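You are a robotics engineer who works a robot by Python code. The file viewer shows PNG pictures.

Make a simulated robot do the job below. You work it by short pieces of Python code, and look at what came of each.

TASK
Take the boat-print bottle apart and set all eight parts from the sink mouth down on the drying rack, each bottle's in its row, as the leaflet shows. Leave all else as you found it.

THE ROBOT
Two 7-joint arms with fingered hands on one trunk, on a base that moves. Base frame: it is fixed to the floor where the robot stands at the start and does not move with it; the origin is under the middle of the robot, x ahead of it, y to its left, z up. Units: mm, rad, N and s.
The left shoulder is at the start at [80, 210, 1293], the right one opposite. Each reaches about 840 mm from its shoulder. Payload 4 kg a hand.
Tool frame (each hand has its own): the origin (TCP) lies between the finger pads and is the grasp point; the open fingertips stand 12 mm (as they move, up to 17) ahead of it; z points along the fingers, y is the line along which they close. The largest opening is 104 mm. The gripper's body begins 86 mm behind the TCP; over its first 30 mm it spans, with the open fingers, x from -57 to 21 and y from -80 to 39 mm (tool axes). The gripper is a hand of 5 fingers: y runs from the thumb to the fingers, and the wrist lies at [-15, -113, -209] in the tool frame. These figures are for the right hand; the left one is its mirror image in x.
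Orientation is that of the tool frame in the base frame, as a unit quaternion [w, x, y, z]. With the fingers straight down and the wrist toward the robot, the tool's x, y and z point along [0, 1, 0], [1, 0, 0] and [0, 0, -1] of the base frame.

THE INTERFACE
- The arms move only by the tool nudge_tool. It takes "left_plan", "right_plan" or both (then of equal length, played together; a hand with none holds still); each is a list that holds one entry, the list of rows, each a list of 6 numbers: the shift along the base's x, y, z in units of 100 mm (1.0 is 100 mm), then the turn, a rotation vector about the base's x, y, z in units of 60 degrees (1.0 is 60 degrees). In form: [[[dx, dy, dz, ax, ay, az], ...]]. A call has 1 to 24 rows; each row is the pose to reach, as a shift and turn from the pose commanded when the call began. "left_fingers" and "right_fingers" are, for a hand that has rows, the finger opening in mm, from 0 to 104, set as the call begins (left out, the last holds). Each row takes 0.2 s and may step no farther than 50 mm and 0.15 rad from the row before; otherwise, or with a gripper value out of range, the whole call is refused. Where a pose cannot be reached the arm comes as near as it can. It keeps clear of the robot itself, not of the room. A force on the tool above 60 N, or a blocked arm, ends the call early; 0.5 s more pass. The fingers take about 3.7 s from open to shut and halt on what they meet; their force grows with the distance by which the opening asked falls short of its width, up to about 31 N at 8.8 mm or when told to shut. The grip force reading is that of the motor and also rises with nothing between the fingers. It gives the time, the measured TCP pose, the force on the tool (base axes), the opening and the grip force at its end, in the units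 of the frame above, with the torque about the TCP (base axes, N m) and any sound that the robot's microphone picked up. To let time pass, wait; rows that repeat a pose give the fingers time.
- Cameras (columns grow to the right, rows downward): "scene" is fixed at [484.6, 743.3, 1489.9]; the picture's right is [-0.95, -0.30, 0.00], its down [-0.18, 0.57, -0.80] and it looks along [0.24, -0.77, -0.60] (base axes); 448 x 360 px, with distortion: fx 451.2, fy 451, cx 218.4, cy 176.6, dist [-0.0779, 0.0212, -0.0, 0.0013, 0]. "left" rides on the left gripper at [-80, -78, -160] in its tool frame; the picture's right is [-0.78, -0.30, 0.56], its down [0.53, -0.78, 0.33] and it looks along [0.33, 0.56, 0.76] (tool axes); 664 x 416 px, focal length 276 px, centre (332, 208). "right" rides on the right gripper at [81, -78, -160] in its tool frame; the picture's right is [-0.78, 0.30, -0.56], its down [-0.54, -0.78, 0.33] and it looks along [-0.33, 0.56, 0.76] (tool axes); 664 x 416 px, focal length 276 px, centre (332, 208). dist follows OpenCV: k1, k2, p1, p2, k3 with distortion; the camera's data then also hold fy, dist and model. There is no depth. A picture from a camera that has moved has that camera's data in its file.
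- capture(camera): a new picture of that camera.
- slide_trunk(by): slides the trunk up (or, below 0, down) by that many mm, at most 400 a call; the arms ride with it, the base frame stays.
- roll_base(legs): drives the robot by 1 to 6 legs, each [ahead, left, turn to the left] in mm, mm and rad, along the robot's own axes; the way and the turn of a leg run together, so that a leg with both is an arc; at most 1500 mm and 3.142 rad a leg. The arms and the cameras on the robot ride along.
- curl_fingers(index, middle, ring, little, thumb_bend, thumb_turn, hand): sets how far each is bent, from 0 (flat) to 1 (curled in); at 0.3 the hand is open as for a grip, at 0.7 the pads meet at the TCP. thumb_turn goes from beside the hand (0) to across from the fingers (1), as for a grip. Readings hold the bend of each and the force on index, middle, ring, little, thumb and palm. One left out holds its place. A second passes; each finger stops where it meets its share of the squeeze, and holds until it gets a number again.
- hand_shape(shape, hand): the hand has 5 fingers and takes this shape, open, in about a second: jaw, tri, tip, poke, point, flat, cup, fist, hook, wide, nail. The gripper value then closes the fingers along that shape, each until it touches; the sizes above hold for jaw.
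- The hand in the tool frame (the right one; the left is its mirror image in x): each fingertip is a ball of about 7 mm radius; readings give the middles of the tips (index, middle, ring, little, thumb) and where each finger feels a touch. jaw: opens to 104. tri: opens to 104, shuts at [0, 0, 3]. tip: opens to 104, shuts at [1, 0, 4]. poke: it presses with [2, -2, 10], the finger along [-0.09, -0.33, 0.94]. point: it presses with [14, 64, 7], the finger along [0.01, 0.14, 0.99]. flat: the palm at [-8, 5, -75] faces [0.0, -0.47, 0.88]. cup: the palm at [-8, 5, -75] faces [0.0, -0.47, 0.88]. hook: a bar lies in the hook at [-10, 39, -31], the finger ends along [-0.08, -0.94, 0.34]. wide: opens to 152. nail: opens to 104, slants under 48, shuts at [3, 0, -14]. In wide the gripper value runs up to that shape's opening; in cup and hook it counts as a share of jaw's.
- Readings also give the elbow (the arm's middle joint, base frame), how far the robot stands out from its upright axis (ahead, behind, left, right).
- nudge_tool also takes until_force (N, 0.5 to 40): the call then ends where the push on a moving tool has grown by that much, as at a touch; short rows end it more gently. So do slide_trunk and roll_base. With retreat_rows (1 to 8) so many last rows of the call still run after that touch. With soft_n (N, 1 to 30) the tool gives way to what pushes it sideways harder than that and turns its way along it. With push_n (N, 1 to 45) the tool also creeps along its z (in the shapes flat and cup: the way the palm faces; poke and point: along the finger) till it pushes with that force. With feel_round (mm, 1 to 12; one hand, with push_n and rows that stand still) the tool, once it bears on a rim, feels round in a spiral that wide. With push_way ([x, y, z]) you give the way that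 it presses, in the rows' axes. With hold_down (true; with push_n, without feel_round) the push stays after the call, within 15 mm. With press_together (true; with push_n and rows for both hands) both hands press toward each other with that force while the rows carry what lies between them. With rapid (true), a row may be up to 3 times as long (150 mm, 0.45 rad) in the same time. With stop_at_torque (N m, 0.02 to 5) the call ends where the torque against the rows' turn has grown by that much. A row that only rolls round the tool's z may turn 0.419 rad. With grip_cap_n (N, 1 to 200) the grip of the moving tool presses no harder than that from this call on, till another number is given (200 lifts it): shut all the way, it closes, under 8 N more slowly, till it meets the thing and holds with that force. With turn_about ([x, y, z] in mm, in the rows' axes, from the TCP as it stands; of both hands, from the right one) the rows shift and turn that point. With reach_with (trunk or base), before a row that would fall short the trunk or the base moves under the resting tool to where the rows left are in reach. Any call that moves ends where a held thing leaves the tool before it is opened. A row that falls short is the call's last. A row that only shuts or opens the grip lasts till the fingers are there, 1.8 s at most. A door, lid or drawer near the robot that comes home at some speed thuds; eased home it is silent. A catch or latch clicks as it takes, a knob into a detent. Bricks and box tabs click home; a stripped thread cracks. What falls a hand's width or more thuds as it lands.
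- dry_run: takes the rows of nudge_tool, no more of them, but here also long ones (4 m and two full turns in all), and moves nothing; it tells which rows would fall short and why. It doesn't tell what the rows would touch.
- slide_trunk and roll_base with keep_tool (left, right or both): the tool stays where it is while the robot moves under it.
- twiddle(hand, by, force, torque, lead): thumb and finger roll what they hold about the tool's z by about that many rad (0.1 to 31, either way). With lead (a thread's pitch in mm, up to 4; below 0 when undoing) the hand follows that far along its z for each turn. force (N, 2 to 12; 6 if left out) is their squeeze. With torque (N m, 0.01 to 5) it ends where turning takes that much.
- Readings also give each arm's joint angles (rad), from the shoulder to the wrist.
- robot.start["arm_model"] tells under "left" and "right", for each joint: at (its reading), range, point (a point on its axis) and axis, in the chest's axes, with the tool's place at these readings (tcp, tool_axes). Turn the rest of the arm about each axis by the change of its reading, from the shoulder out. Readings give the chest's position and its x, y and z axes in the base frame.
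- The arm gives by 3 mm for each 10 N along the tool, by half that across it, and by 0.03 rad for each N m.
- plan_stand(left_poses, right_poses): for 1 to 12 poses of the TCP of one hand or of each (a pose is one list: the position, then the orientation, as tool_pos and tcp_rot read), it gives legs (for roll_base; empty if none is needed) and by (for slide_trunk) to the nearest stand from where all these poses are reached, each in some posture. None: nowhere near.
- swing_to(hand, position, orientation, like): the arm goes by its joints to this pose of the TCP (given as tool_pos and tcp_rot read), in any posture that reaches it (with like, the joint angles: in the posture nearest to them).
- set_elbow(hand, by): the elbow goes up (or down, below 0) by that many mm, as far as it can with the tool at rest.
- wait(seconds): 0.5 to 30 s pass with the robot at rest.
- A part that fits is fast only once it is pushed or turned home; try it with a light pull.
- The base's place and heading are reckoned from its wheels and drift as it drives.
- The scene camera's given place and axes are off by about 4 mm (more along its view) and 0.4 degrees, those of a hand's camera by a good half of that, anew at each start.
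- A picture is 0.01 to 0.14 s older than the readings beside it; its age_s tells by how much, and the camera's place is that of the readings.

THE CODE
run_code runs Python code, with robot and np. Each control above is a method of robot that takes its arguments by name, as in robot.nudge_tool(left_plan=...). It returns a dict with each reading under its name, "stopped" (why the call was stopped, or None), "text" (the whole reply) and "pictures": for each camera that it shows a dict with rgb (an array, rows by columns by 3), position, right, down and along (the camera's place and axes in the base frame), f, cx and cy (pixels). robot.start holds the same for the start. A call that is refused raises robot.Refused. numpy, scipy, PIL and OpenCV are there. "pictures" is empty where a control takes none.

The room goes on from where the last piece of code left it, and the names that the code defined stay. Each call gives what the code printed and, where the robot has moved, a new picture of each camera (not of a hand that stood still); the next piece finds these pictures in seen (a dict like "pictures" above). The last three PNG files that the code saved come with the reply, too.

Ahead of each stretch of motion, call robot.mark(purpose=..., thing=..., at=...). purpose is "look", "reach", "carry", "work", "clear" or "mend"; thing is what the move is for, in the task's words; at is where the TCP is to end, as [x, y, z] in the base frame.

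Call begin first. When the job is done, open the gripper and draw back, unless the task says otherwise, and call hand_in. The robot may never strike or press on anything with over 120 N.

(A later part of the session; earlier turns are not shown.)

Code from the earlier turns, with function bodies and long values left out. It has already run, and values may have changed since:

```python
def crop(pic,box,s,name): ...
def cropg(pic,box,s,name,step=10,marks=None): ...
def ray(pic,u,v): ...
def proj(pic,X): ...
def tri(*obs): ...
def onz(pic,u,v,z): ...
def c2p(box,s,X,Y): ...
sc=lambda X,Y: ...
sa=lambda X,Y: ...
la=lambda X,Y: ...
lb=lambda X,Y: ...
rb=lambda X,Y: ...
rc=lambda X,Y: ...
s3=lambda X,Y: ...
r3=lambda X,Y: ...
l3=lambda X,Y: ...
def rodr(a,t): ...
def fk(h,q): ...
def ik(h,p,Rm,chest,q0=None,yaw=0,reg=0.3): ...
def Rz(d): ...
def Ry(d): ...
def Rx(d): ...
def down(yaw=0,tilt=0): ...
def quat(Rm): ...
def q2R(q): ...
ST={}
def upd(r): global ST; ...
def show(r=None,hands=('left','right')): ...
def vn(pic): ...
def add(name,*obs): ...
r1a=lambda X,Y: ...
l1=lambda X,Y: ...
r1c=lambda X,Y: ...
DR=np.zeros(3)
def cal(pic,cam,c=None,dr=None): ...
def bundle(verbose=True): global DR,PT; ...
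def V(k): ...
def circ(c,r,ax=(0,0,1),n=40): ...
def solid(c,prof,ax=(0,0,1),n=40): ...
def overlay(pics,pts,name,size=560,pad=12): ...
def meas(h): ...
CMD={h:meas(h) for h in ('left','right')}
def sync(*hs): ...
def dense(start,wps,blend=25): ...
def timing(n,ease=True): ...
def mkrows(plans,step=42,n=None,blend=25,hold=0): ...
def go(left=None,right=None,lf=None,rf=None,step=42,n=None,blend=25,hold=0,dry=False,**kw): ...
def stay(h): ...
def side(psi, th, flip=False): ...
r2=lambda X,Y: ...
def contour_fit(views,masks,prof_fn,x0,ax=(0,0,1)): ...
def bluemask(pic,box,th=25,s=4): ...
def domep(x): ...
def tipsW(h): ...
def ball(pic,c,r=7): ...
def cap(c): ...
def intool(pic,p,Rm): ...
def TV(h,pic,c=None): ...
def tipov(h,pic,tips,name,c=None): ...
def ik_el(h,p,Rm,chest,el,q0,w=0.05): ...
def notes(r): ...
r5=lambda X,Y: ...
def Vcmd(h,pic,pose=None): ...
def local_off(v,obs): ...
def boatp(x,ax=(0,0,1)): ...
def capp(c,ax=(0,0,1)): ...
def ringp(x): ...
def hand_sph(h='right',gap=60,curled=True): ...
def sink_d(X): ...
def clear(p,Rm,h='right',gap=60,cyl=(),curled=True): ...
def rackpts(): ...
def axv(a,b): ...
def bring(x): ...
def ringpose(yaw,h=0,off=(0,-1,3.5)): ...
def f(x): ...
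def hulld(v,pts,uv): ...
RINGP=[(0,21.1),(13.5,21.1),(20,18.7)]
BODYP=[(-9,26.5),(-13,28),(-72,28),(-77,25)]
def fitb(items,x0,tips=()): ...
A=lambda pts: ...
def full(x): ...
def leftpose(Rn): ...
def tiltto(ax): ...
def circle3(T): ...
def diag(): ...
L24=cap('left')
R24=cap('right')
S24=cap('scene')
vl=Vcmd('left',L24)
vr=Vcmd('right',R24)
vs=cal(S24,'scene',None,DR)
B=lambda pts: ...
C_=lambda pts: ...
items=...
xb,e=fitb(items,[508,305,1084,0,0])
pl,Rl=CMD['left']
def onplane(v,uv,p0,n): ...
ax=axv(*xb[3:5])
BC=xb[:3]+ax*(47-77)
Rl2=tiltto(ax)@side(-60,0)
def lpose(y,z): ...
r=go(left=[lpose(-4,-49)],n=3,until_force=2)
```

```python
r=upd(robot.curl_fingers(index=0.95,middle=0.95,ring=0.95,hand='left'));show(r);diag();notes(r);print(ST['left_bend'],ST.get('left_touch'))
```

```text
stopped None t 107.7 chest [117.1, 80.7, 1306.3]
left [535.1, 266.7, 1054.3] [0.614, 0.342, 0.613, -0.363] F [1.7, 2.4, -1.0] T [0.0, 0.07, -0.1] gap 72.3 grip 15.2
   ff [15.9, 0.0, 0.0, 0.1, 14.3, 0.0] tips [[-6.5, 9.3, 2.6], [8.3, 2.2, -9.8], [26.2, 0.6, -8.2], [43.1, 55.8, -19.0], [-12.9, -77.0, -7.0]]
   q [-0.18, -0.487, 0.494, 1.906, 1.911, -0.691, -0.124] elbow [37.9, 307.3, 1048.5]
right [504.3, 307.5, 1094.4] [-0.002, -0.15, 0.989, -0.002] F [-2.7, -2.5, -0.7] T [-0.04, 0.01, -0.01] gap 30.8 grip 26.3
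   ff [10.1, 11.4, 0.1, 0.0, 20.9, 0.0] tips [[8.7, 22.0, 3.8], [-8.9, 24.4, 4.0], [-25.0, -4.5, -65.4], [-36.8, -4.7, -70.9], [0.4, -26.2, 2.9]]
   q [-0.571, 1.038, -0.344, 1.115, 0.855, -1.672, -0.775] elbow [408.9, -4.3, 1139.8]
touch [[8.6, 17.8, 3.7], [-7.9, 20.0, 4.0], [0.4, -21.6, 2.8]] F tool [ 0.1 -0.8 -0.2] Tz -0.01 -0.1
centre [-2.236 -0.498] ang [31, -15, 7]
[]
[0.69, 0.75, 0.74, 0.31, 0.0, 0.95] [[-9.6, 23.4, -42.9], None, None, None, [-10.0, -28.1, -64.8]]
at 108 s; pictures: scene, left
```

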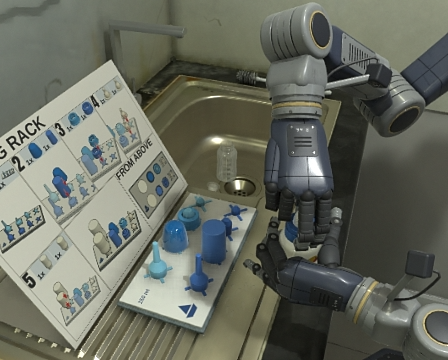

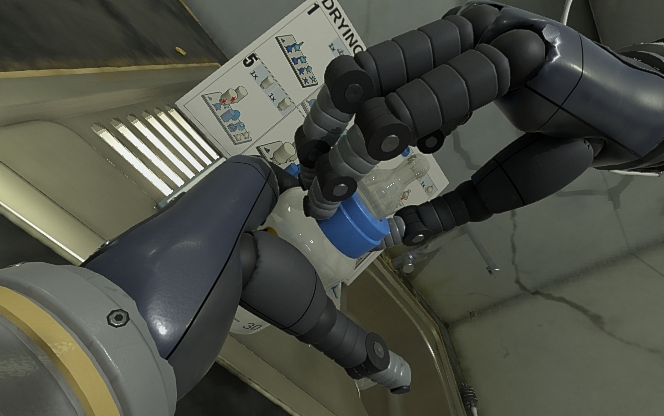

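```python
r=upd(robot.wait(seconds=1));show(r);diag();notes(r);print(ST['left_bend'],ST.get('left_touch'))
cropg(cap('right'),(180,160,400,350),5,'b.png');cropg(cap('left'),(190,120,470,400),3.5,'a.png')
```

```text
stopped None t 108.7 chest [117.0, 80.7, 1306.3]
left [535.2, 266.3, 1054.5] [0.613, 0.342, 0.611, -0.365] F [0.8, 3.1, 0.4] T [-0.18, 0.0, -0.14] gap 57.2 grip 50.0
   ff [23.3, 10.9, 18.1, 0.1, 47.3, 0.0] tips [[-6.6, -2.2, -4.6], [9.2, -7.1, -16.9], [25.8, -9.7, -17.1], [43.1, 55.8, -19.0], [-0.5, -75.5, -6.2]]
   q [-0.18, -0.485, 0.496, 1.906, 1.913, -0.693, -0.119] elbow [39.5, 304.4, 1050.5]
right [504.2, 307.4, 1094.1] [-0.003, -0.149, 0.989, 0.0] F [-2.8, -3.4, 0.2] T [0.13, 0.07, -0.06] gap 29.2 grip 31.1
   ff [15.2, 15.7, 0.1, 0.1, 30.4, 0.0] tips [[9.7, 21.7, 2.9], [-8.5, 22.7, 3.3], [-25.0, -4.5, -65.4], [-36.8, -4.7, -70.9], [2.1, -26.4, 2.7]]
   q [-0.569, 1.035, -0.344, 1.119, 0.855, -1.67, -0.775] elbow [406.0, -3.9, 1139.0]
touch [[7.8, 17.9, 4.5], [-7.9, 19.0, 4.1], [1.8, -22.5, 3.5]] F tool [ 2.6 -1.9  0.2] Tz -0.06 -0.14
centre [-1.439 -1.373] ang [26, -18, 9]
[]
[0.75, 0.8, 0.79, 0.31, 0.0, 0.98] [[-9.9, 22.3, -43.1], [10.4, -6.9, -20.8], [26.1, -6.0, -20.7], None, [-8.5, -28.3, -65.0]]
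at 109 s; pictures: scene, left, b.png, a.png
```

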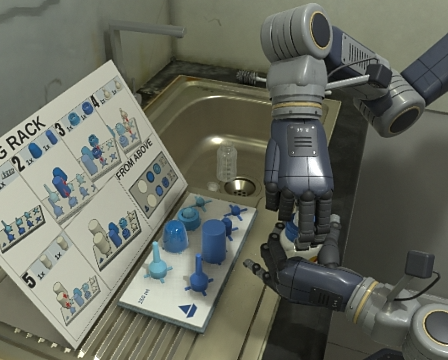

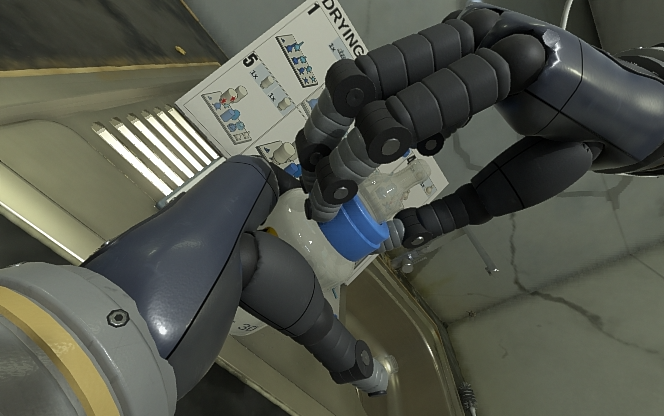

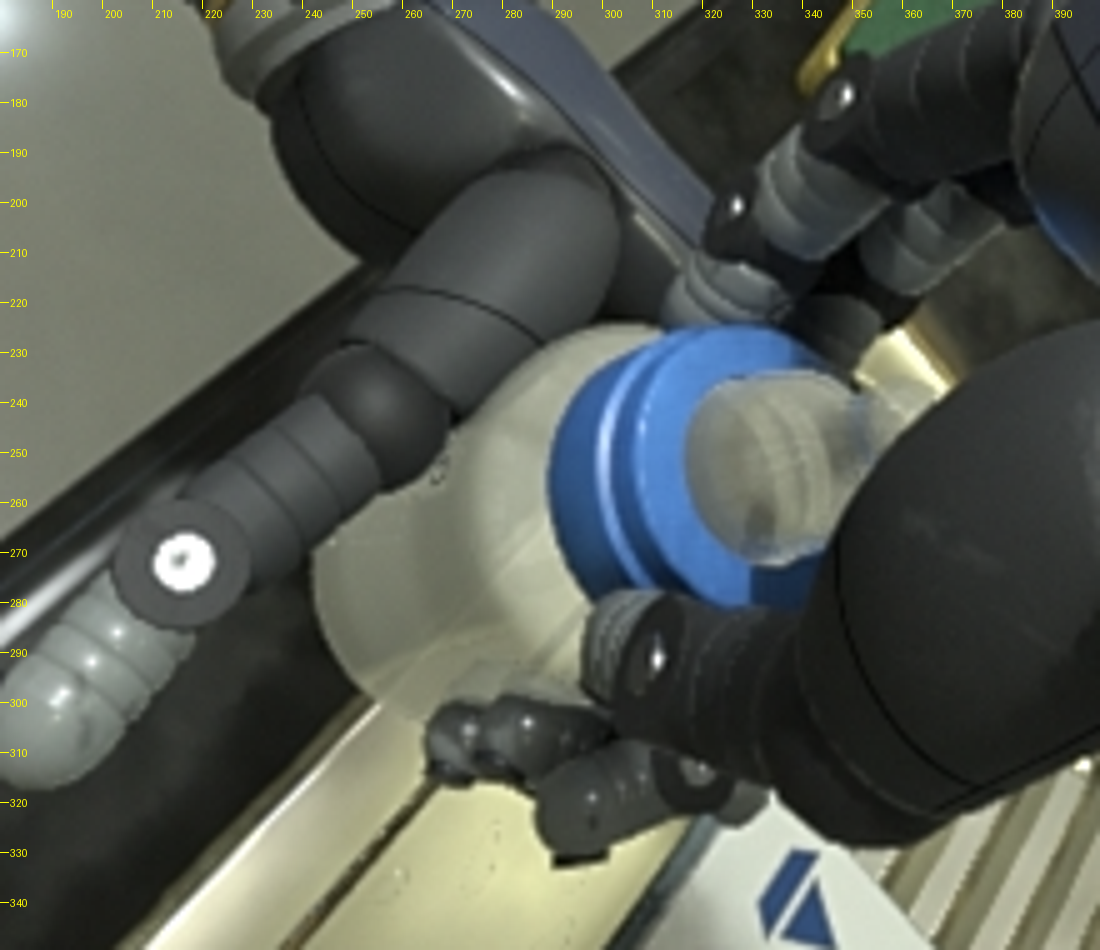

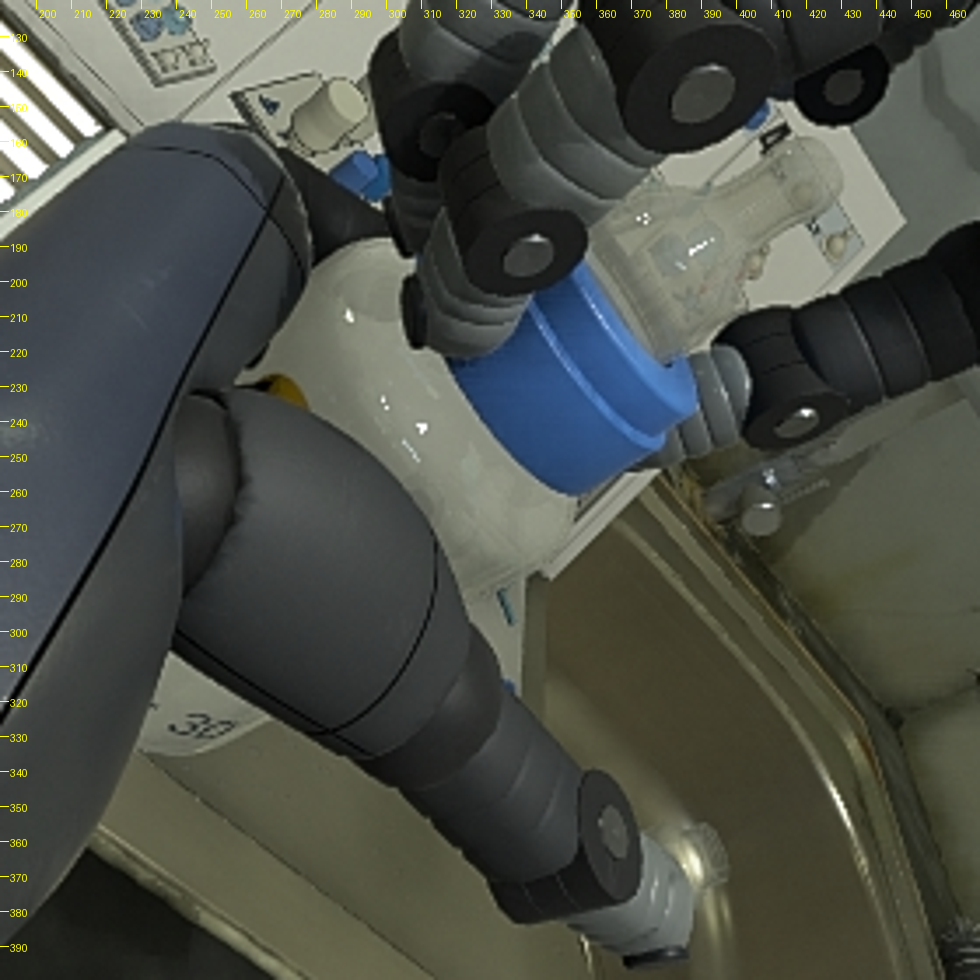

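```python
robot.mark(purpose='work',thing='unscrew the ring of the boat-print bottle',at=[508,309,1095])
p,Rm=CMD['right'];RC=p+Rm@[-0.8,-1.3,3.5]+[-0.8,-1,0];print(RC)
r=go(right=[ringpose(131,0,(3.8,-1.3,3.5))],n=6,hold=1);show(r,['left']);diag();notes(r)
```

```text
[ 507.707  304.651 1091.809]
stopped None t 110.4 chest [117.2, 80.7, 1306.3]
right [508.4, 308.0, 1094.1] [-0.004, -0.339, 0.941, 0.003] F [-2.7, -1.5, -0.5] T [0.08, 0.08, -0.72] gap 29.4 grip 31.3
   ff [16.8, 17.8, 0.0, 0.0, 35.8, 0.0] tips [[8.0, 23.7, 4.2], [-10.6, 20.6, 3.2], [-25.0, -4.5, -65.4], [-36.8, -4.7, -70.9], [11.9, -25.1, 3.0]]
   q [-0.599, 1.183, -0.349, 0.81, 1.005, -1.77, -1.197] elbow [421.8, 16.5, 1177.4]
stopped None t 110.4 chest [117.2, 80.7, 1306.3]
left [535.6, 267.3, 1055.5] [0.617, 0.335, 0.615, -0.358] F [2.4, 1.4, 0.9] T [-0.13, 0.08, 0.59] gap 57.4 grip 49.1
   ff [26.8, 10.9, 16.1, 0.1, 43.9, 0.1] tips [[-6.6, -2.2, -4.6], [9.1, -6.1, -17.1], [25.8, -9.7, -17.1], [43.1, 55.8, -19.0], [-0.5, -75.5, -6.2]]
   q [-0.169, -0.494, 0.475, 1.915, 1.916, -0.663, -0.131] elbow [38.6, 309.0, 1050.6]
touch [[7.8, 20.4, 4.1], [-8.1, 17.4, 6.3], [9.3, -20.7, 3.4]] F tool [2.9 0.5 0.7] Tz -0.72 0.59
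centre [ 3.479 -0.335] ang [12, -33, 16]
[]
at 110 s; pictures: scene, right
```

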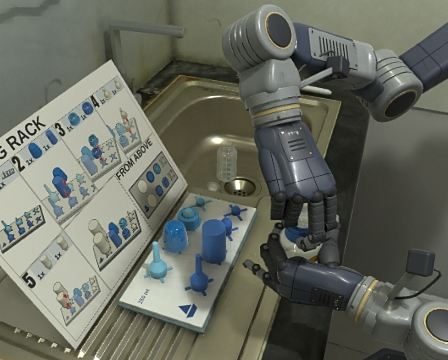

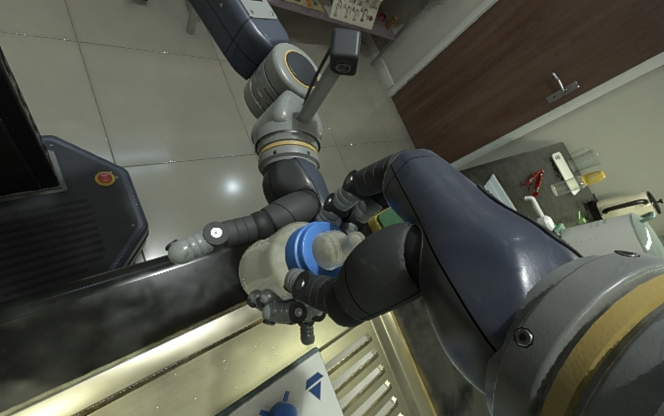

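```python
r=go(right=[ringpose(147,0.1,(5.0,-1.3,3.5))],n=7,hold=1);show(r,['left']);diag();notes(r)
```

```text
stopped None t 112.5 chest [117.1, 80.8, 1306.3]
right [507.5, 307.6, 1095.2] [-0.007, -0.477, 0.879, 0.001] F [-7.5, -9.7, 0.1] T [0.15, 0.25, -0.04] gap 28.4 grip 30.4
   ff [14.1, 19.3, 0.1, 0.1, 31.1, 0.0] tips [[10.5, 23.5, 4.6], [-8.2, 25.1, 3.9], [-25.0, -4.5, -65.4], [-36.8, -4.7, -70.9], [-0.5, -25.0, 2.7]]
   q [-0.654, 1.318, -0.377, 0.532, 1.052, -1.859, -1.529] elbow [426.8, 41.3, 1212.1]
stopped None t 112.5 chest [117.1, 80.8, 1306.3]
left [533.8, 269.2, 1054.6] [0.616, 0.335, 0.612, -0.365] F [7.4, 9.2, 0.0] T [-0.48, 0.05, -0.45] gap 57.4 grip 52.8
   ff [30.1, 10.7, 18.9, 0.0, 46.1, 0.0] tips [[-6.6, -2.2, -4.6], [10.4, -6.5, -17.4], [26.1, -9.6, -17.6], [43.1, 55.8, -19.0], [-0.5, -75.5, -6.2]]
   q [-0.176, -0.485, 0.497, 1.902, 1.918, -0.691, -0.117] elbow [38.6, 307.5, 1050.7]
touch [[7.6, 20.1, 4.3], [-8.0, 21.7, 4.4], [-1.9, -20.3, 2.9]] F tool [12.   1.1  0.1] Tz -0.04 -0.45
centre [-2.231  1.095] ang [27, -16, 1]
[]
at 112 s; pictures: scene, right
```

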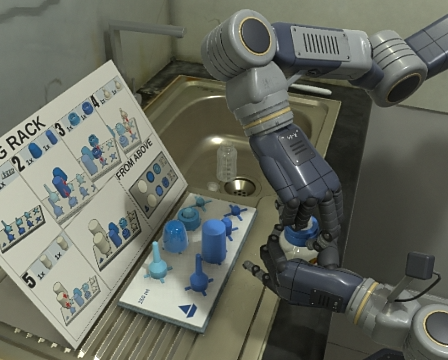

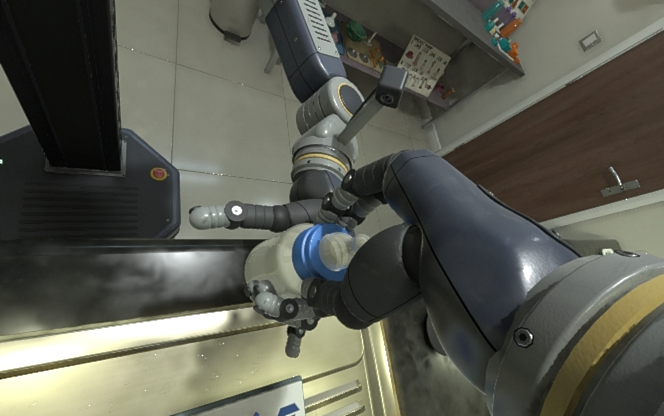

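```python
RC=np.array([506.8,305.4,1092.2])
r=go(right=[ringpose(147,0,(0,-1,3.5))],rf=54,n=1,hold=3);show(r,['left'])
R25=cap('right');vr=Vcmd('right',R25)
cropg(R25,(250,190,390,320),6,'a.png',marks=proj(vr,solid(RC-[0,0,7.5],RINGP)))
p=CMD['right'][0]
r=go(right=[(p,down(100)),(p,down(50)),(p,down(0))],n=11,blend=0);notes(r)
R26=cap('right');vr=Vcmd('right',R26)
cropg(R26,(250,190,390,320),6,'b.png',marks=proj(vr,solid(RC-[0,0,7.5],RINGP)))
cropg(cap('left'),(250,120,470,320),4,'c.png')
```

```text
stopped None t 113.8 chest [117.2, 80.8, 1306.3]
right [504.5, 306.0, 1095.3] [-0.003, -0.479, 0.878, -0.001] F [-0.5, -0.1, -0.1] T [-0.01, 0.0, -0.02] gap 54.8 grip 0.2
   ff [0.1, 0.0, 0.0, 0.1, 0.0, 0.0] tips [[8.9, 33.6, 3.5], [-8.5, 35.1, 3.7], [-24.9, -7.5, -58.9], [-36.5, -8.0, -64.9], [0.1, -35.9, 3.0]]
   q [-0.651, 1.307, -0.379, 0.564, 1.051, -1.866, -1.52] elbow [423.7, 37.4, 1211.2]
stopped None t 113.8 chest [117.2, 80.8, 1306.3]
left [533.8, 265.7, 1053.1] [0.613, 0.343, 0.612, -0.362] F [-0.6, -0.7, 0.2] T [-0.03, -0.01, 0.0] gap 57.5 grip 50.7
   ff [22.6, 11.1, 18.2, 0.0, 48.3, 0.1] tips [[-5.8, -2.8, -5.8], [10.4, -6.5, -17.4], [26.1, -9.6, -17.6], [43.1, 55.8, -19.0], [-0.5, -75.5, -6.2]]
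   q [-0.176, -0.489, 0.487, 1.908, 1.915, -0.686, -0.131] elbow [38.3, 311.2, 1049.3]
stopped None t 116.5 chest [116.5, 80.9, 1305.9]
right [504.9, 305.1, 1095.0] [-0.002, 0.707, 0.707, 0.001] F [0.6, -0.5, -0.4] T [-0.01, 0.03, 0.01] gap 54.3 grip 0.0
   ff [0.1, 0.0, 0.1, 0.1, 0.1, 0.0] tips [[8.9, 33.6, 3.5], [-8.5, 35.1, 3.7], [-24.7, -6.8, -54.9], [-37.0, -7.9, -61.9], [-0.3, -34.8, 3.2]]
   q [-0.885, 0.988, -0.431, 1.255, -0.248, -1.92, 1.066] elbow [351.0, 50.6, 1126.1]
[]
at 116 s; pictures: scene, right, left, a.png, b.png, c.png
```

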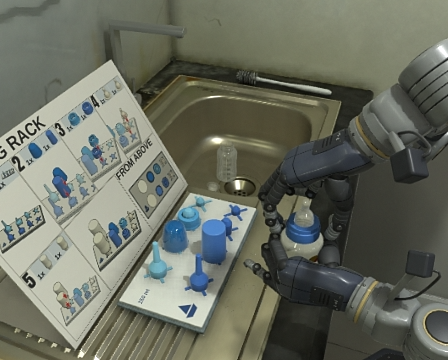

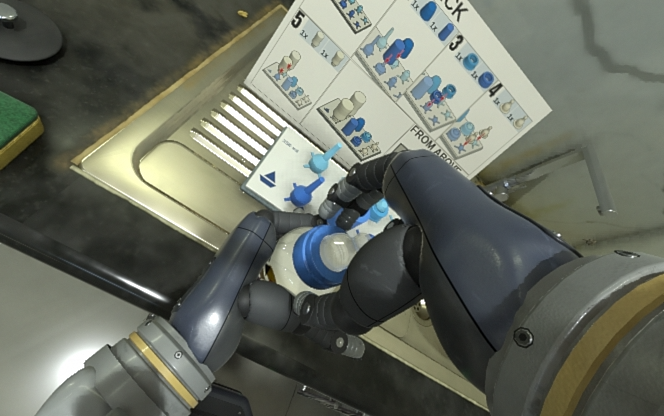

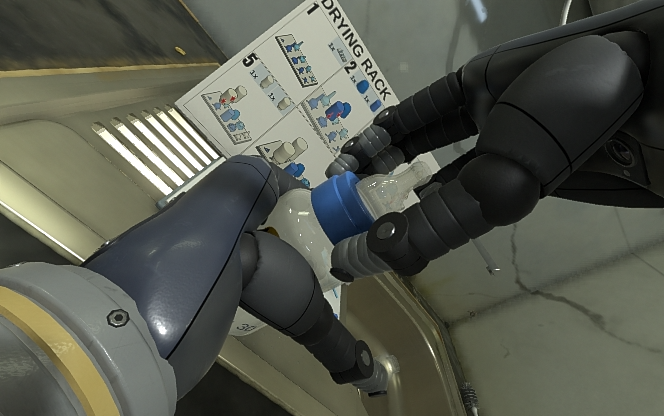

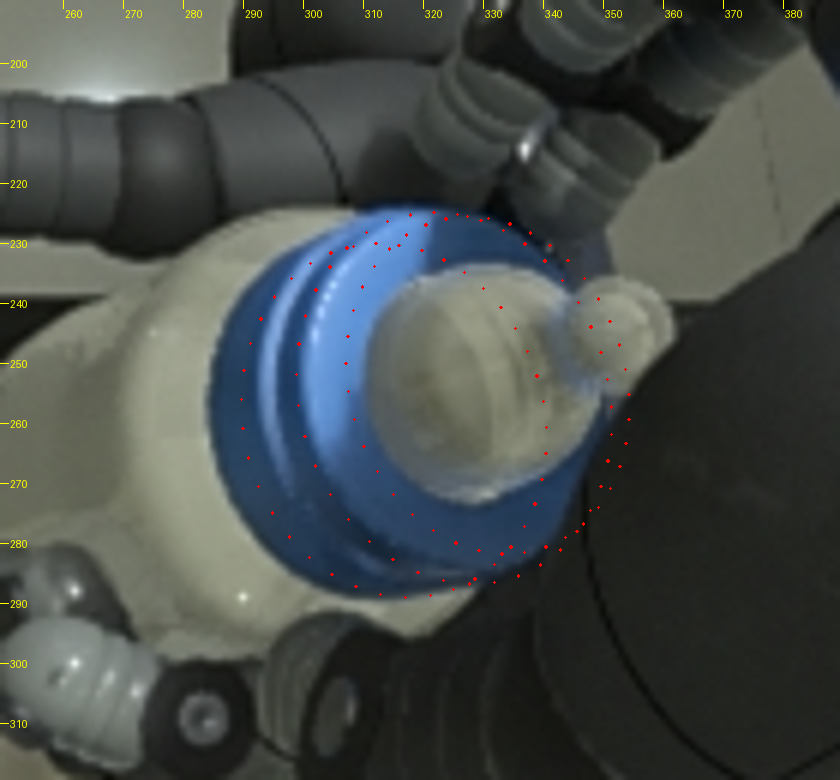

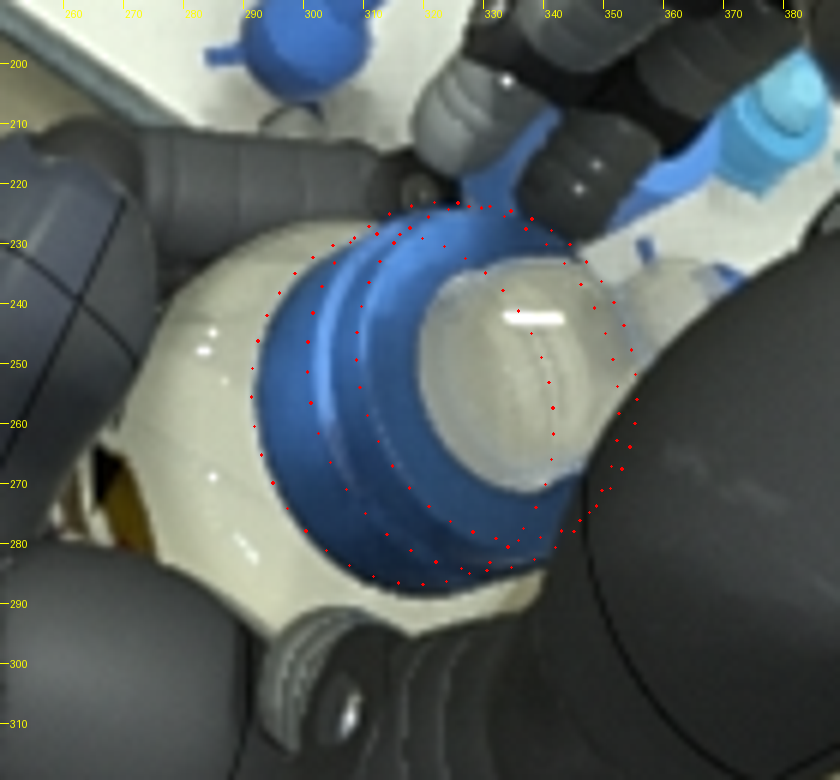

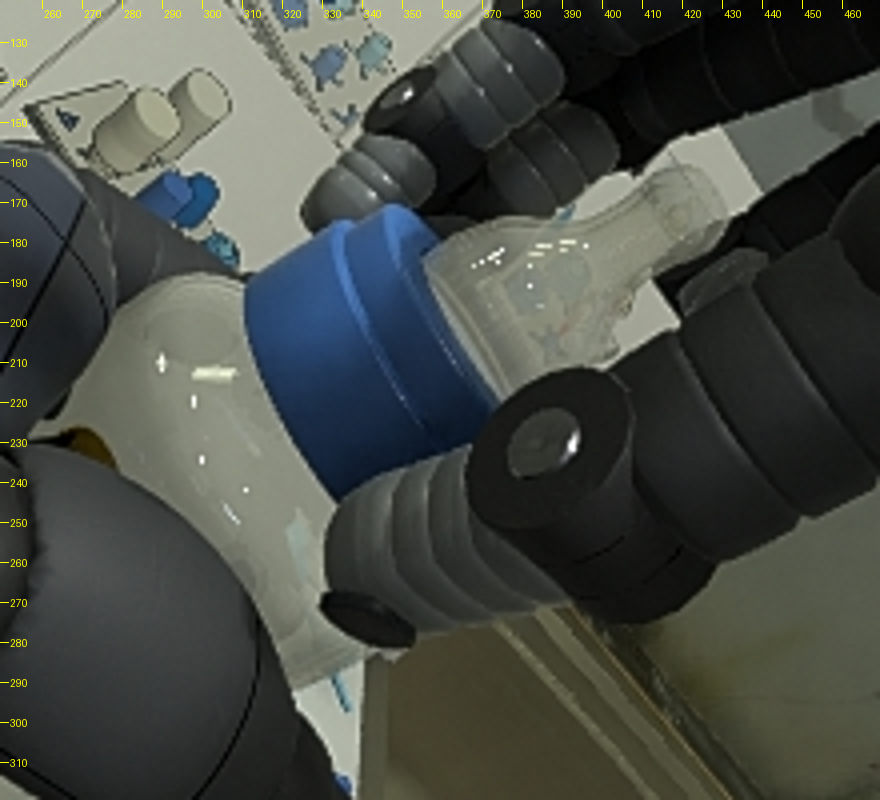

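```python
RC=np.array([507.0,302.8,1091.2]);OFF=(0,-1,3.5)
r=go(right=[ringpose(0,0,OFF)],rf=0,n=1,hold=4,grip_cap_n=16);diag()
r=go(right=[ringpose(a,2.2*a/148,OFF) for a in (37,74,111,148)],n=19,blend=0,hold=1,stop_at_torque=0.6);notes(r);show(r,['left']);diag()
cropg(cap('left'),(250,120,470,320),4,'c.png')
```

```text
stopped None t 118.0 chest [116.5, 80.9, 1305.9]
right [505.7, 304.1, 1094.6] [-0.002, 0.705, 0.709, 0.001] F [0.3, -1.2, 0.2] T [0.02, 0.01, -0.02] gap 34.6 grip 15.2
   ff [6.5, 7.0, 0.1, 0.0, 13.8, 0.0] tips [[8.5, 22.1, 4.0], [-9.0, 24.2, 5.1], [-24.8, -6.6, -58.8], [-35.6, -7.9, -64.9], [0.2, -26.9, 3.1]]
   q [-0.878, 0.981, -0.431, 1.265, -0.246, -1.918, 1.058] elbow [351.7, 47.5, 1124.1]
touch [[7.0, 19.4, 3.9], [-6.8, 20.2, 4.4], [0.4, -21.7, 3.0]] F tool [-0.3  0.2 -0.2] Tz -0.02 0.03
centre [-1.07  -0.384] ang [22, -16, 4]
stopped None t 122.1 chest [117.4, 82.8, 1306.5]
right [504.9, 304.1, 1097.4] [-0.006, -0.484, 0.875, 0.003] F [-1.8, 0.9, -0.9] T [0.13, 0.21, -0.04] gap 32.9 grip 15.6
   ff [8.0, 9.8, 0.0, 0.0, 14.9, 0.0] tips [[8.5, 22.1, 4.0], [-8.7, 23.0, 3.8], [-25.0, -3.8, -65.5], [-37.5, -6.6, -71.0], [-0.5, -28.5, 2.5]]
   q [-0.644, 1.316, -0.393, 0.552, 1.075, -1.873, -1.531] elbow [427.1, 34.1, 1213.6]
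[]
stopped None t 122.1 chest [117.4, 82.8, 1306.5]
left [534.7, 266.4, 1054.7] [0.615, 0.342, 0.611, -0.363] F [2.8, -0.5, 0.7] T [-0.08, -0.08, 0.02] gap 57.5 grip 51.7
   ff [23.8, 11.5, 19.6, 0.0, 48.5, 0.0] tips [[-5.8, -2.8, -5.8], [10.4, -6.5, -17.4], [26.1, -9.6, -17.6], [43.1, 55.8, -19.0], [-0.5, -75.5, -6.2]]
   q [-0.175, -0.487, 0.485, 1.908, 1.918, -0.686, -0.134] elbow [37.4, 303.2, 1052.2]
touch [[7.2, 18.3, 3.9], [-6.4, 19.4, 3.4], [-0.5, -22.6, 3.3]] F tool [0.6 2.3 0.8] Tz -0.04 0.02
centre [-1.229 -1.288] ang [23, -14, 2]
at 122 s; pictures: scene, right, c.png
```

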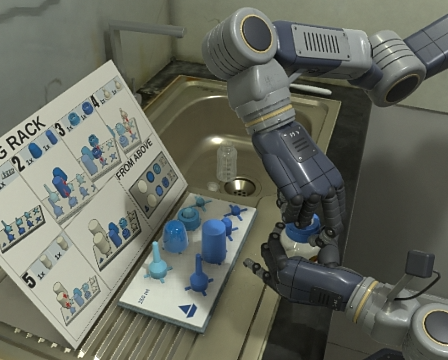

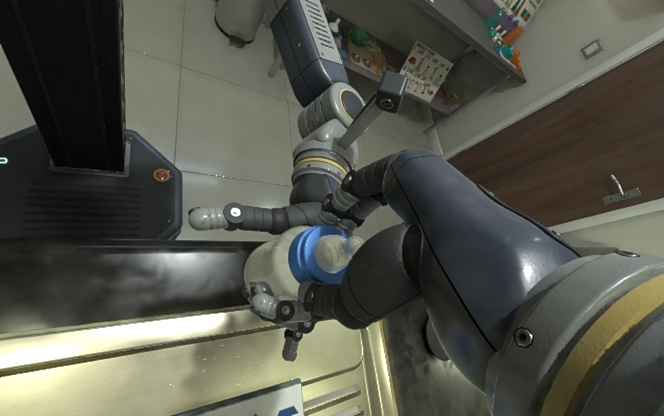

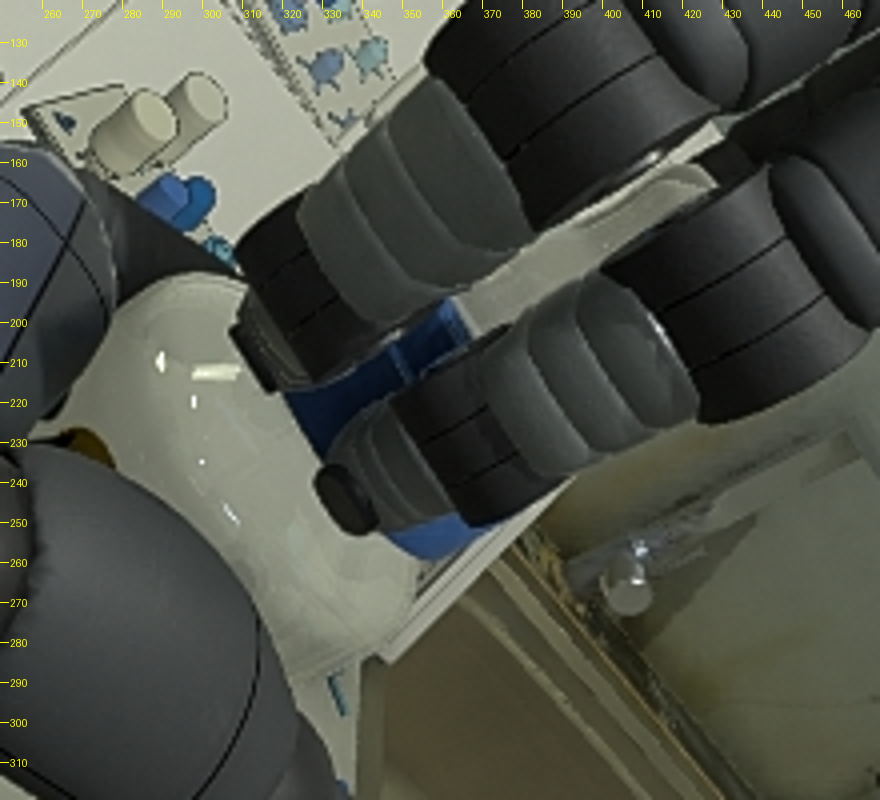

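```python
RC=np.array([506.6,303.0,1091.2])
r=go(right=[ringpose(148,6.5,OFF)],n=2,hold=1,until_force=5);notes(r);diag()
```

```text
stopped None t 122.9 chest [117.3, 82.4, 1306.5]
right [503.4, 304.3, 1098.7] [-0.006, -0.483, 0.876, 0.003] F [-0.7, 1.5, -4.3] T [0.13, 0.18, -0.06] gap 32.8 grip 15.9
   ff [7.1, 9.5, 0.0, 0.0, 14.7, 0.0] tips [[8.8, 21.5, 4.8], [-8.7, 23.0, 3.8], [-25.0, -3.8, -65.5], [-37.5, -6.6, -71.0], [-0.5, -28.5, 2.5]]
   q [-0.642, 1.314, -0.391, 0.564, 1.075, -1.878, -1.52] elbow [427.1, 34.1, 1213.6]
[]
touch [[6.8, 17.6, 4.2], [-5.9, 18.9, 4.0], [0.2, -22.5, 3.9]] F tool [-0.8  1.2  4.6] Tz -0.06 0.09
centre [-1.583 -1.613] ang [24, -12, 5]
at 123 s; pictures: scene
```

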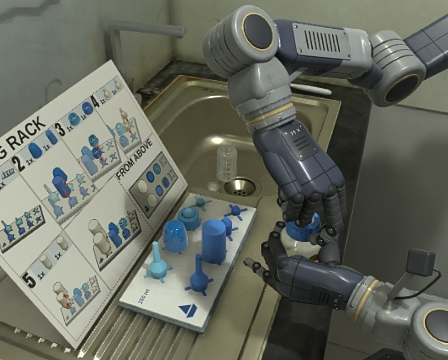

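```python
H=1.4
def stroke():
    global H
    go(right=[ringpose(148,H,(0,0,3.5))],rf=52,n=1,hold=2)
    p=CMD['right'][0]
    r=go(right=[(p,down(100)),(p,down(50)),(p,down(0))],n=11,blend=0)
    if r['stopped']: return None
    r=go(right=[ringpose(0,H,OFF)],rf=0,n=1,hold=4);diag()
    if r['right_grip_force']<10 or r['right_finger_gap']<28: return None
    r=go(right=[ringpose(a,H+h,OFF) for a,h in ((37,.5),(74,1.2),(111,2.5),(148,5.5))],n=19,blend=0,hold=2,stop_at_torque=0.6);notes(r);diag()
    H+=1.4
    if r['stopped']: return None
    f=(r['left_mean force'][2]-r['right_mean force'][2])/2;print('PULL',f);return f
for i in range(2):
    f=stroke()
    if f is None or f<1.8: break
cropg(cap('left'),(250,120,470,320),4,'c.png')
```

```text
stopped None t 124.0 chest [117.4, 82.5, 1306.5]
right [505.9, 301.9, 1095.8] [-0.004, -0.483, 0.876, -0.002] F [0.0, -0.4, -0.2] T [0.01, 0.0, -0.03] gap 51.0 grip 0.0
   ff [0.0, 0.0, 0.0, 0.0, 0.0, 0.0] tips [[8.6, 32.9, 3.8], [-9.3, 34.2, 4.4], [-25.4, -5.1, -60.3], [-37.0, -7.9, -65.9], [0.4, -35.3, 2.5]]
   q [-0.642, 1.311, -0.396, 0.562, 1.07, -1.874, -1.527] elbow [424.5, 36.9, 1210.7]
stopped None t 126.7 chest [115.1, 80.8, 1306.9]
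right [505.9, 301.8, 1096.3] [-0.001, 0.708, 0.706, 0.002] F [0.0, -1.0, -0.2] T [0.0, -0.01, -0.05] gap 52.6 grip 0.0
   ff [0.0, 0.1, 0.1, 0.1, 0.0, 0.0] tips [[8.6, 32.9, 3.8], [-8.7, 32.5, 4.3], [-24.8, -6.8, -55.4], [-35.8, -8.0, -62.3], [0.4, -35.3, 2.5]]
   q [-0.874, 0.981, -0.445, 1.269, -0.243, -1.925, 1.072] elbow [355.8, 50.1, 1125.4]
stopped None t 129.0 chest [115.1, 80.6, 1306.9]
right [506.4, 301.6, 1096.2] [0.0, 0.707, 0.707, 0.002] F [0.7, -0.1, 0.1] T [0.02, 0.03, -0.03] gap 34.6 grip 15.2
   ff [7.1, 7.2, 0.0, 0.1, 14.5, 0.1] tips [[8.5, 24.0, 3.2], [-9.4, 23.6, 4.3], [-24.4, -6.1, -64.8], [-36.1, -5.8, -70.5], [0.0, -27.3, 2.5]]
   q [-0.873, 0.981, -0.445, 1.269, -0.241, -1.923, 1.068] elbow [354.8, 44.8, 1127.3]
touch [[6.9, 19.9, 4.8], [-7.8, 19.1, 3.7], [0.2, -22.1, 2.9]] F tool [-0.1  0.2  0.2] Tz -0.03 0.06
centre [ 0.646 -0.637] ang [17, -23, -1]
stopped None t 133.3 chest [115.6, 80.5, 1306.9]
right [503.7, 303.7, 1100.9] [-0.004, -0.483, 0.876, 0.004] F [1.1, 1.2, -5.2] T [0.18, 0.21, -0.04] gap 32.7 grip 16.1
   ff [7.3, 7.7, 0.0, 0.0, 14.4, 0.0] tips [[8.3, 23.9, 3.9], [-8.7, 23.9, 3.8], [-25.9, -4.7, -64.9], [-36.1, -5.8, -70.5], [-1.1, -27.9, 3.5]]
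   q [-0.639, 1.311, -0.4, 0.571, 1.086, -1.873, -1.522] elbow [428.6, 32.1, 1213.2]
[]
touch [[7.1, 19.0, 4.3], [-7.0, 19.0, 4.3], [-1.0, -22.3, 4.0]] F tool [-0.8  0.5  5.4] Tz -0.04 0.04
centre [ 0.05  -1.062] ang [19, -19, -3]
PULL 5.38
stopped None t 134.4 chest [116.6, 81.0, 1307.3]
right [506.6, 302.1, 1098.0] [-0.001, -0.483, 0.876, 0.0] F [-0.4, -0.2, 0.4] T [0.02, 0.0, -0.01] gap 51.4 grip 0.1
   ff [0.0, 0.0, 0.0, 0.0, 0.1, 0.0] tips [[9.3, 32.6, 4.8], [-9.3, 33.5, 3.9], [-25.0, -7.5, -60.7], [-36.9, -7.9, -66.9], [-0.7, -34.6, 2.9]]
   q [-0.637, 1.309, -0.405, 0.572, 1.079, -1.871, -1.524] elbow [428.3, 33.2, 1213.7]
stopped None t 137.0 chest [116.9, 81.7, 1306.6]
right [506.3, 302.1, 1097.6] [-0.002, 0.708, 0.706, 0.001] F [0.0, 0.5, 0.1] T [0.02, 0.03, -0.02] gap 52.7 grip 0.0
   ff [0.1, 0.0, 0.0, 0.0, 0.1, 0.0] tips [[9.3, 32.6, 4.8], [-7.3, 33.4, 3.9], [-25.2, -7.0, -56.3], [-36.5, -8.2, -62.4], [-0.7, -34.6, 2.9]]
   q [-0.866, 0.991, -0.459, 1.265, -0.225, -1.93, 1.08] elbow [357.3, 45.9, 1125.8]
stopped None t 139.1 chest [117.0, 81.5, 1306.6]
right [506.2, 302.7, 1097.3] [-0.001, 0.707, 0.707, 0.0] F [-0.5, 0.3, 1.1] T [0.01, 0.02, 0.0] gap 33.7 grip 15.7
   ff [7.3, 7.8, 0.0, 0.0, 15.7, 0.0] tips [[8.9, 23.7, 3.6], [-8.6, 25.2, 3.8], [-25.7, -6.4, -64.2], [-36.0, -8.3, -69.3], [0.7, -27.1, 3.3]]
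   q [-0.864, 0.99, -0.459, 1.265, -0.223, -1.927, 1.075] elbow [359.4, 46.4, 1125.0]
touch [[7.7, 18.9, 4.1], [-7.9, 19.5, 4.3], [-0.8, -21.6, 3.1]] F tool [ 0.4 -0.4 -0.4] Tz 0.0 -0.01
centre [-0.856 -0.446] ang [24, -19, 0]
stopped None t 143.4 chest [117.7, 80.8, 1305.7]
right [506.0, 303.3, 1103.2] [-0.004, -0.486, 0.874, 0.0] F [0.3, -1.0, -0.8] T [0.01, 0.02, 0.0] gap 33.4 grip 15.9
   ff [6.9, 8.1, 0.0, 0.0, 15.0, 0.0] tips [[9.6, 23.9, 3.9], [-8.2, 23.6, 3.5], [-24.4, -5.1, -66.3], [-37.3, -5.7, -70.0], [-0.4, -26.9, 2.6]]
   q [-0.639, 1.325, -0.415, 0.559, 1.094, -1.878, -1.522] elbow [431.3, 36.2, 1217.3]
['heard: pop']
touch [[7.1, 19.2, 4.5], [-7.9, 20.0, 3.9], [-1.5, -22.8, 4.1]] F tool [ 0.1 -0.5  0. ] Tz 0.0 -0.01
centre [-1.494 -0.921] ang [23, -17, 0]
PULL 0.039999999999999994
at 143 s; pictures: scene, right, c.png
```

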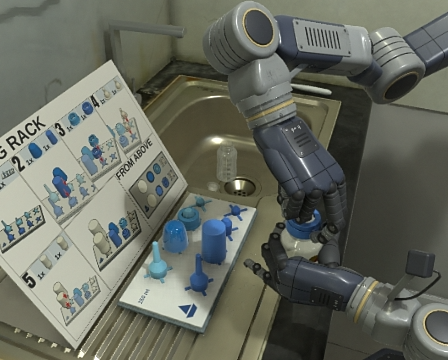

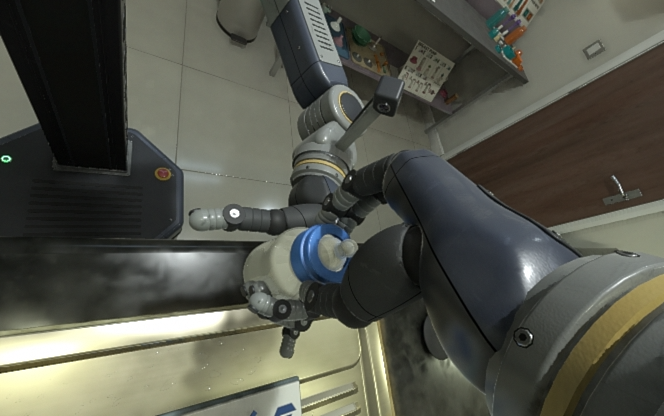

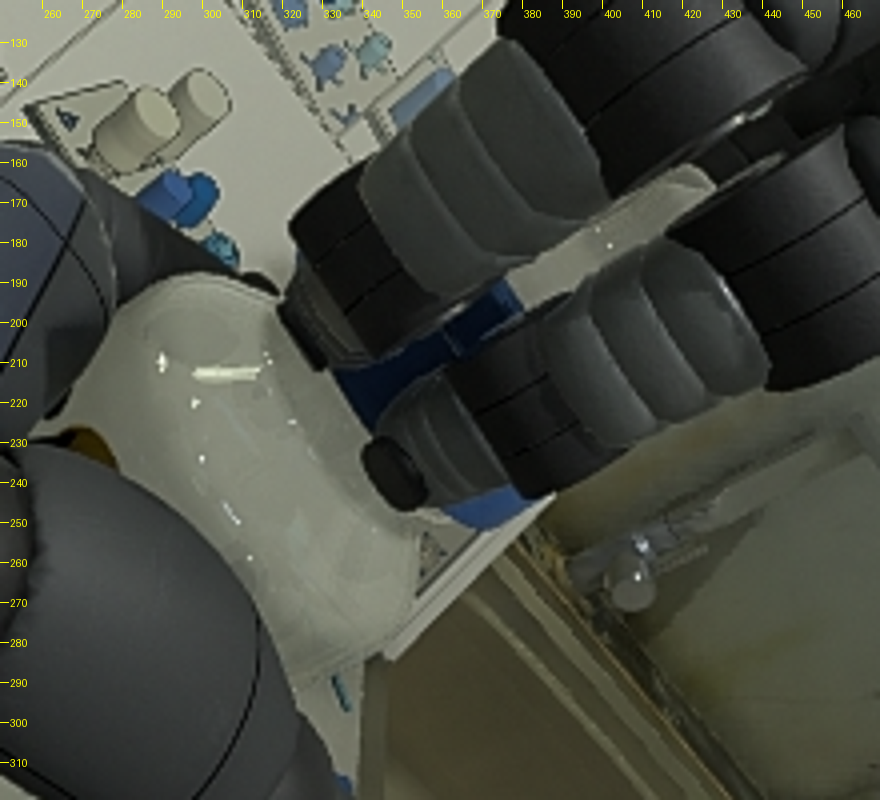

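```python
robot.mark(purpose='carry',thing='boat bottle ring to its peg on the drying rack',at=[649,160,921])
p=CMD['right'][0]
r=go(right=[(p+[0,0,24],down(148)),(p+[0,0,60],down(130))],n=10,blend=0);notes(r)
L27=cap('left');R27=cap('right');cropg(L27,(270,80,540,320),4,'a.png');cropg(R27,(230,190,390,330),6,'b.png')
RK=[('Dcap',(653,222),21,974),('Lcap',(727,218),22,958),('Lring',(723,156),23,932),('Lteat',(722,97),9,924),('Dteat',(646,101),9,924)]
for yw in (-10,0,10,20,30,40): print(yw,clear(np.array([649,160,921]),down(yw),gap=52,cyl=RK))
```

```text
stopped None t 145.9 chest [115.5, 81.7, 1304.7]
right [504.9, 304.3, 1163.3] [-0.004, -0.341, 0.94, -0.002] F [-0.2, -0.4, 0.6] T [0.03, 0.02, 0.03] gap 34.1 grip 16.4
   ff [7.7, 8.3, 0.0, 0.0, 16.4, 0.1] tips [[9.3, 23.7, 4.0], [-9.2, 25.1, 3.5], [-24.4, -5.1, -66.3], [-37.3, -5.7, -70.0], [-0.2, -26.5, 3.7]]
   q [-0.586, 1.318, -0.384, 0.817, 1.087, -1.857, -1.098] elbow [435.8, 20.3, 1212.8]
['heard: snap']
-10 sink 8 [ 9. 33.  4.] | Dcap 32 | Lcap 31 | Lring 2 | Lteat 42 | Dteat 32
0 sink 8 [ 9. 33.  4.] | Dcap 30 | Lcap 24 | Lring 2 | Lteat 46 | Dteat 34
10 sink 8 [ 9. 33.  4.] | Dcap 25 | Lcap 18 | Lring 1 | Lteat 52 | Dteat 37
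20 sink 8 [ 9. 33.  4.] | Dcap 18 | Lcap 15 | Lring 3 | Lteat 51 | Dteat 36
30 sink 8 [ 9. 33.  4.] | Dcap 11 | Lcap 14 | Lring 7 | Lteat 50 | Dteat 31
40 sink 8 [ 9. 33.  4.] | Dcap 4 | Lcap 15 | Lring 12 | Lteat 50 | Dteat 25
at 146 s; pictures: scene, right, a.png, b.png
```

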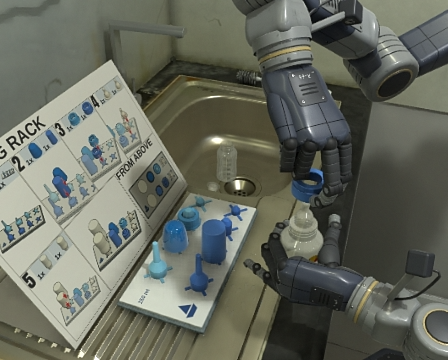

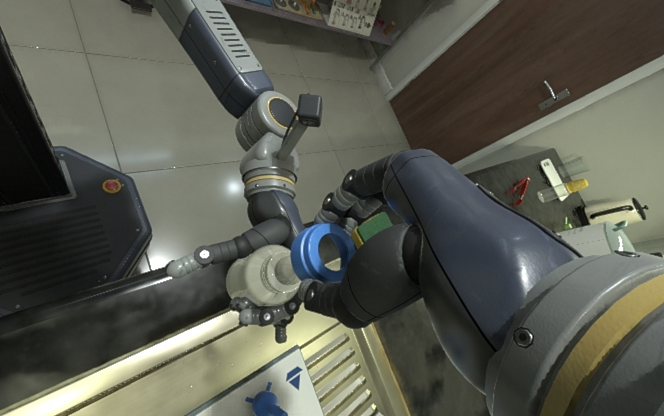

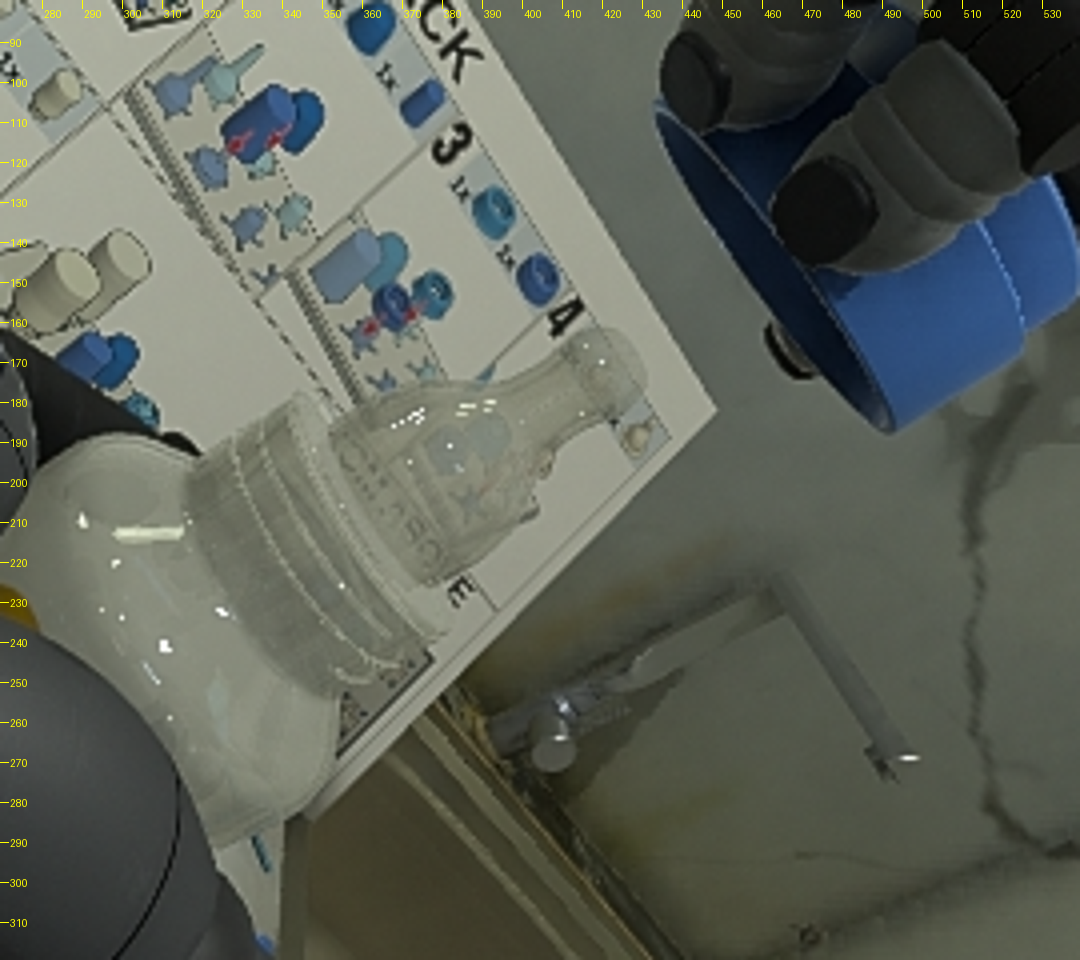

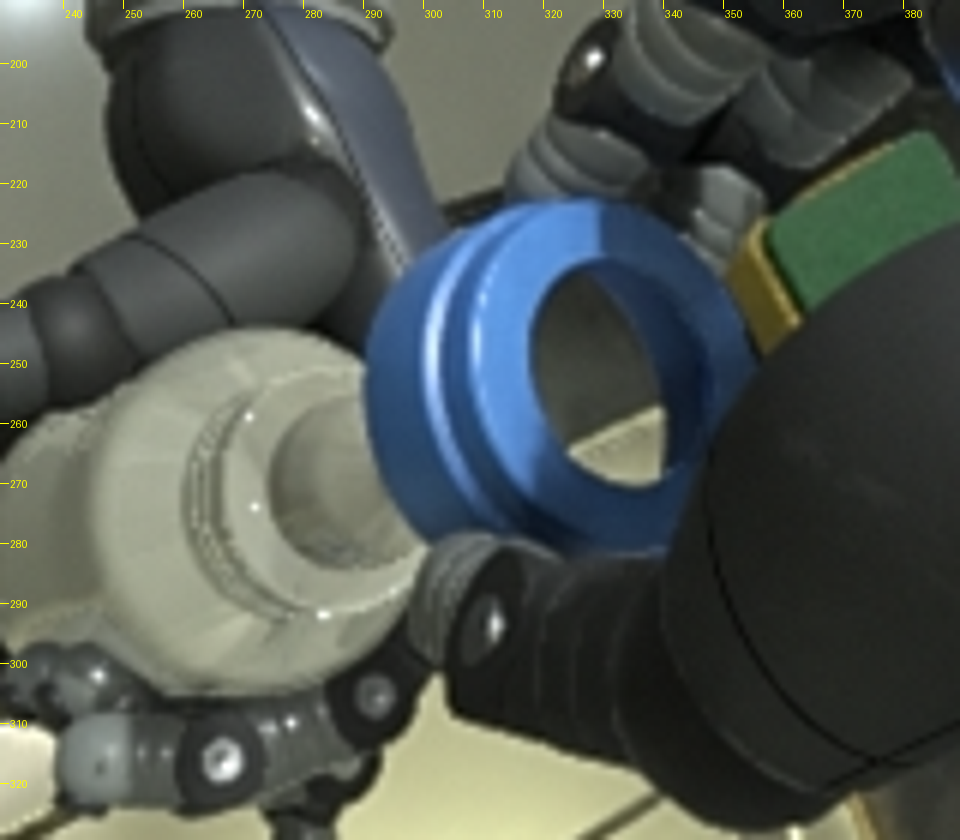

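```python
Rm=down(30);t=np.array([649.3,160.8,958.5])-Rm@[-0.5,-1,3.5]
r=go(right=[((560,245,1162),down(105)),(t+[0,0,65],Rm),(t,None)],blend=30,step=38);notes(r)
R28=cap('right');S28=cap('scene');v=Vcmd('right',R28);c=CMD['right'][0]+Rm@[-0.5,-1,3.5]
cropg(R28,(220,170,420,380),5,'a.png',marks=proj(v,np.vstack([rackpts(),circ(c+[0,0,12.5],12.3),circ(c-[0,0,7.5],21.1)])))
cropg(S28,(185,175,265,255),10,'b.png')
```

```text
stopped None t 150.4 chest [117.4, 80.3, 1305.5]
right [649.4, 161.5, 962.0] [-0.001, 0.499, 0.867, 0.001] F [-0.1, -1.1, -0.1] T [-0.01, 0.02, -0.02] gap 34.1 grip 16.0
   ff [6.9, 8.3, 0.0, 0.0, 15.5, 0.0] tips [[9.1, 23.7, 4.0], [-9.2, 25.1, 3.5], [-24.4, -5.1, -66.3], [-37.3, -5.7, -70.0], [-0.9, -26.7, 3.2]]
   q [-0.297, 0.621, -0.389, 1.344, 0.129, -1.279, 0.173] elbow [349.9, -91.5, 1050.9]
[]
at 150 s; pictures: scene, right, a.png, b.png
```

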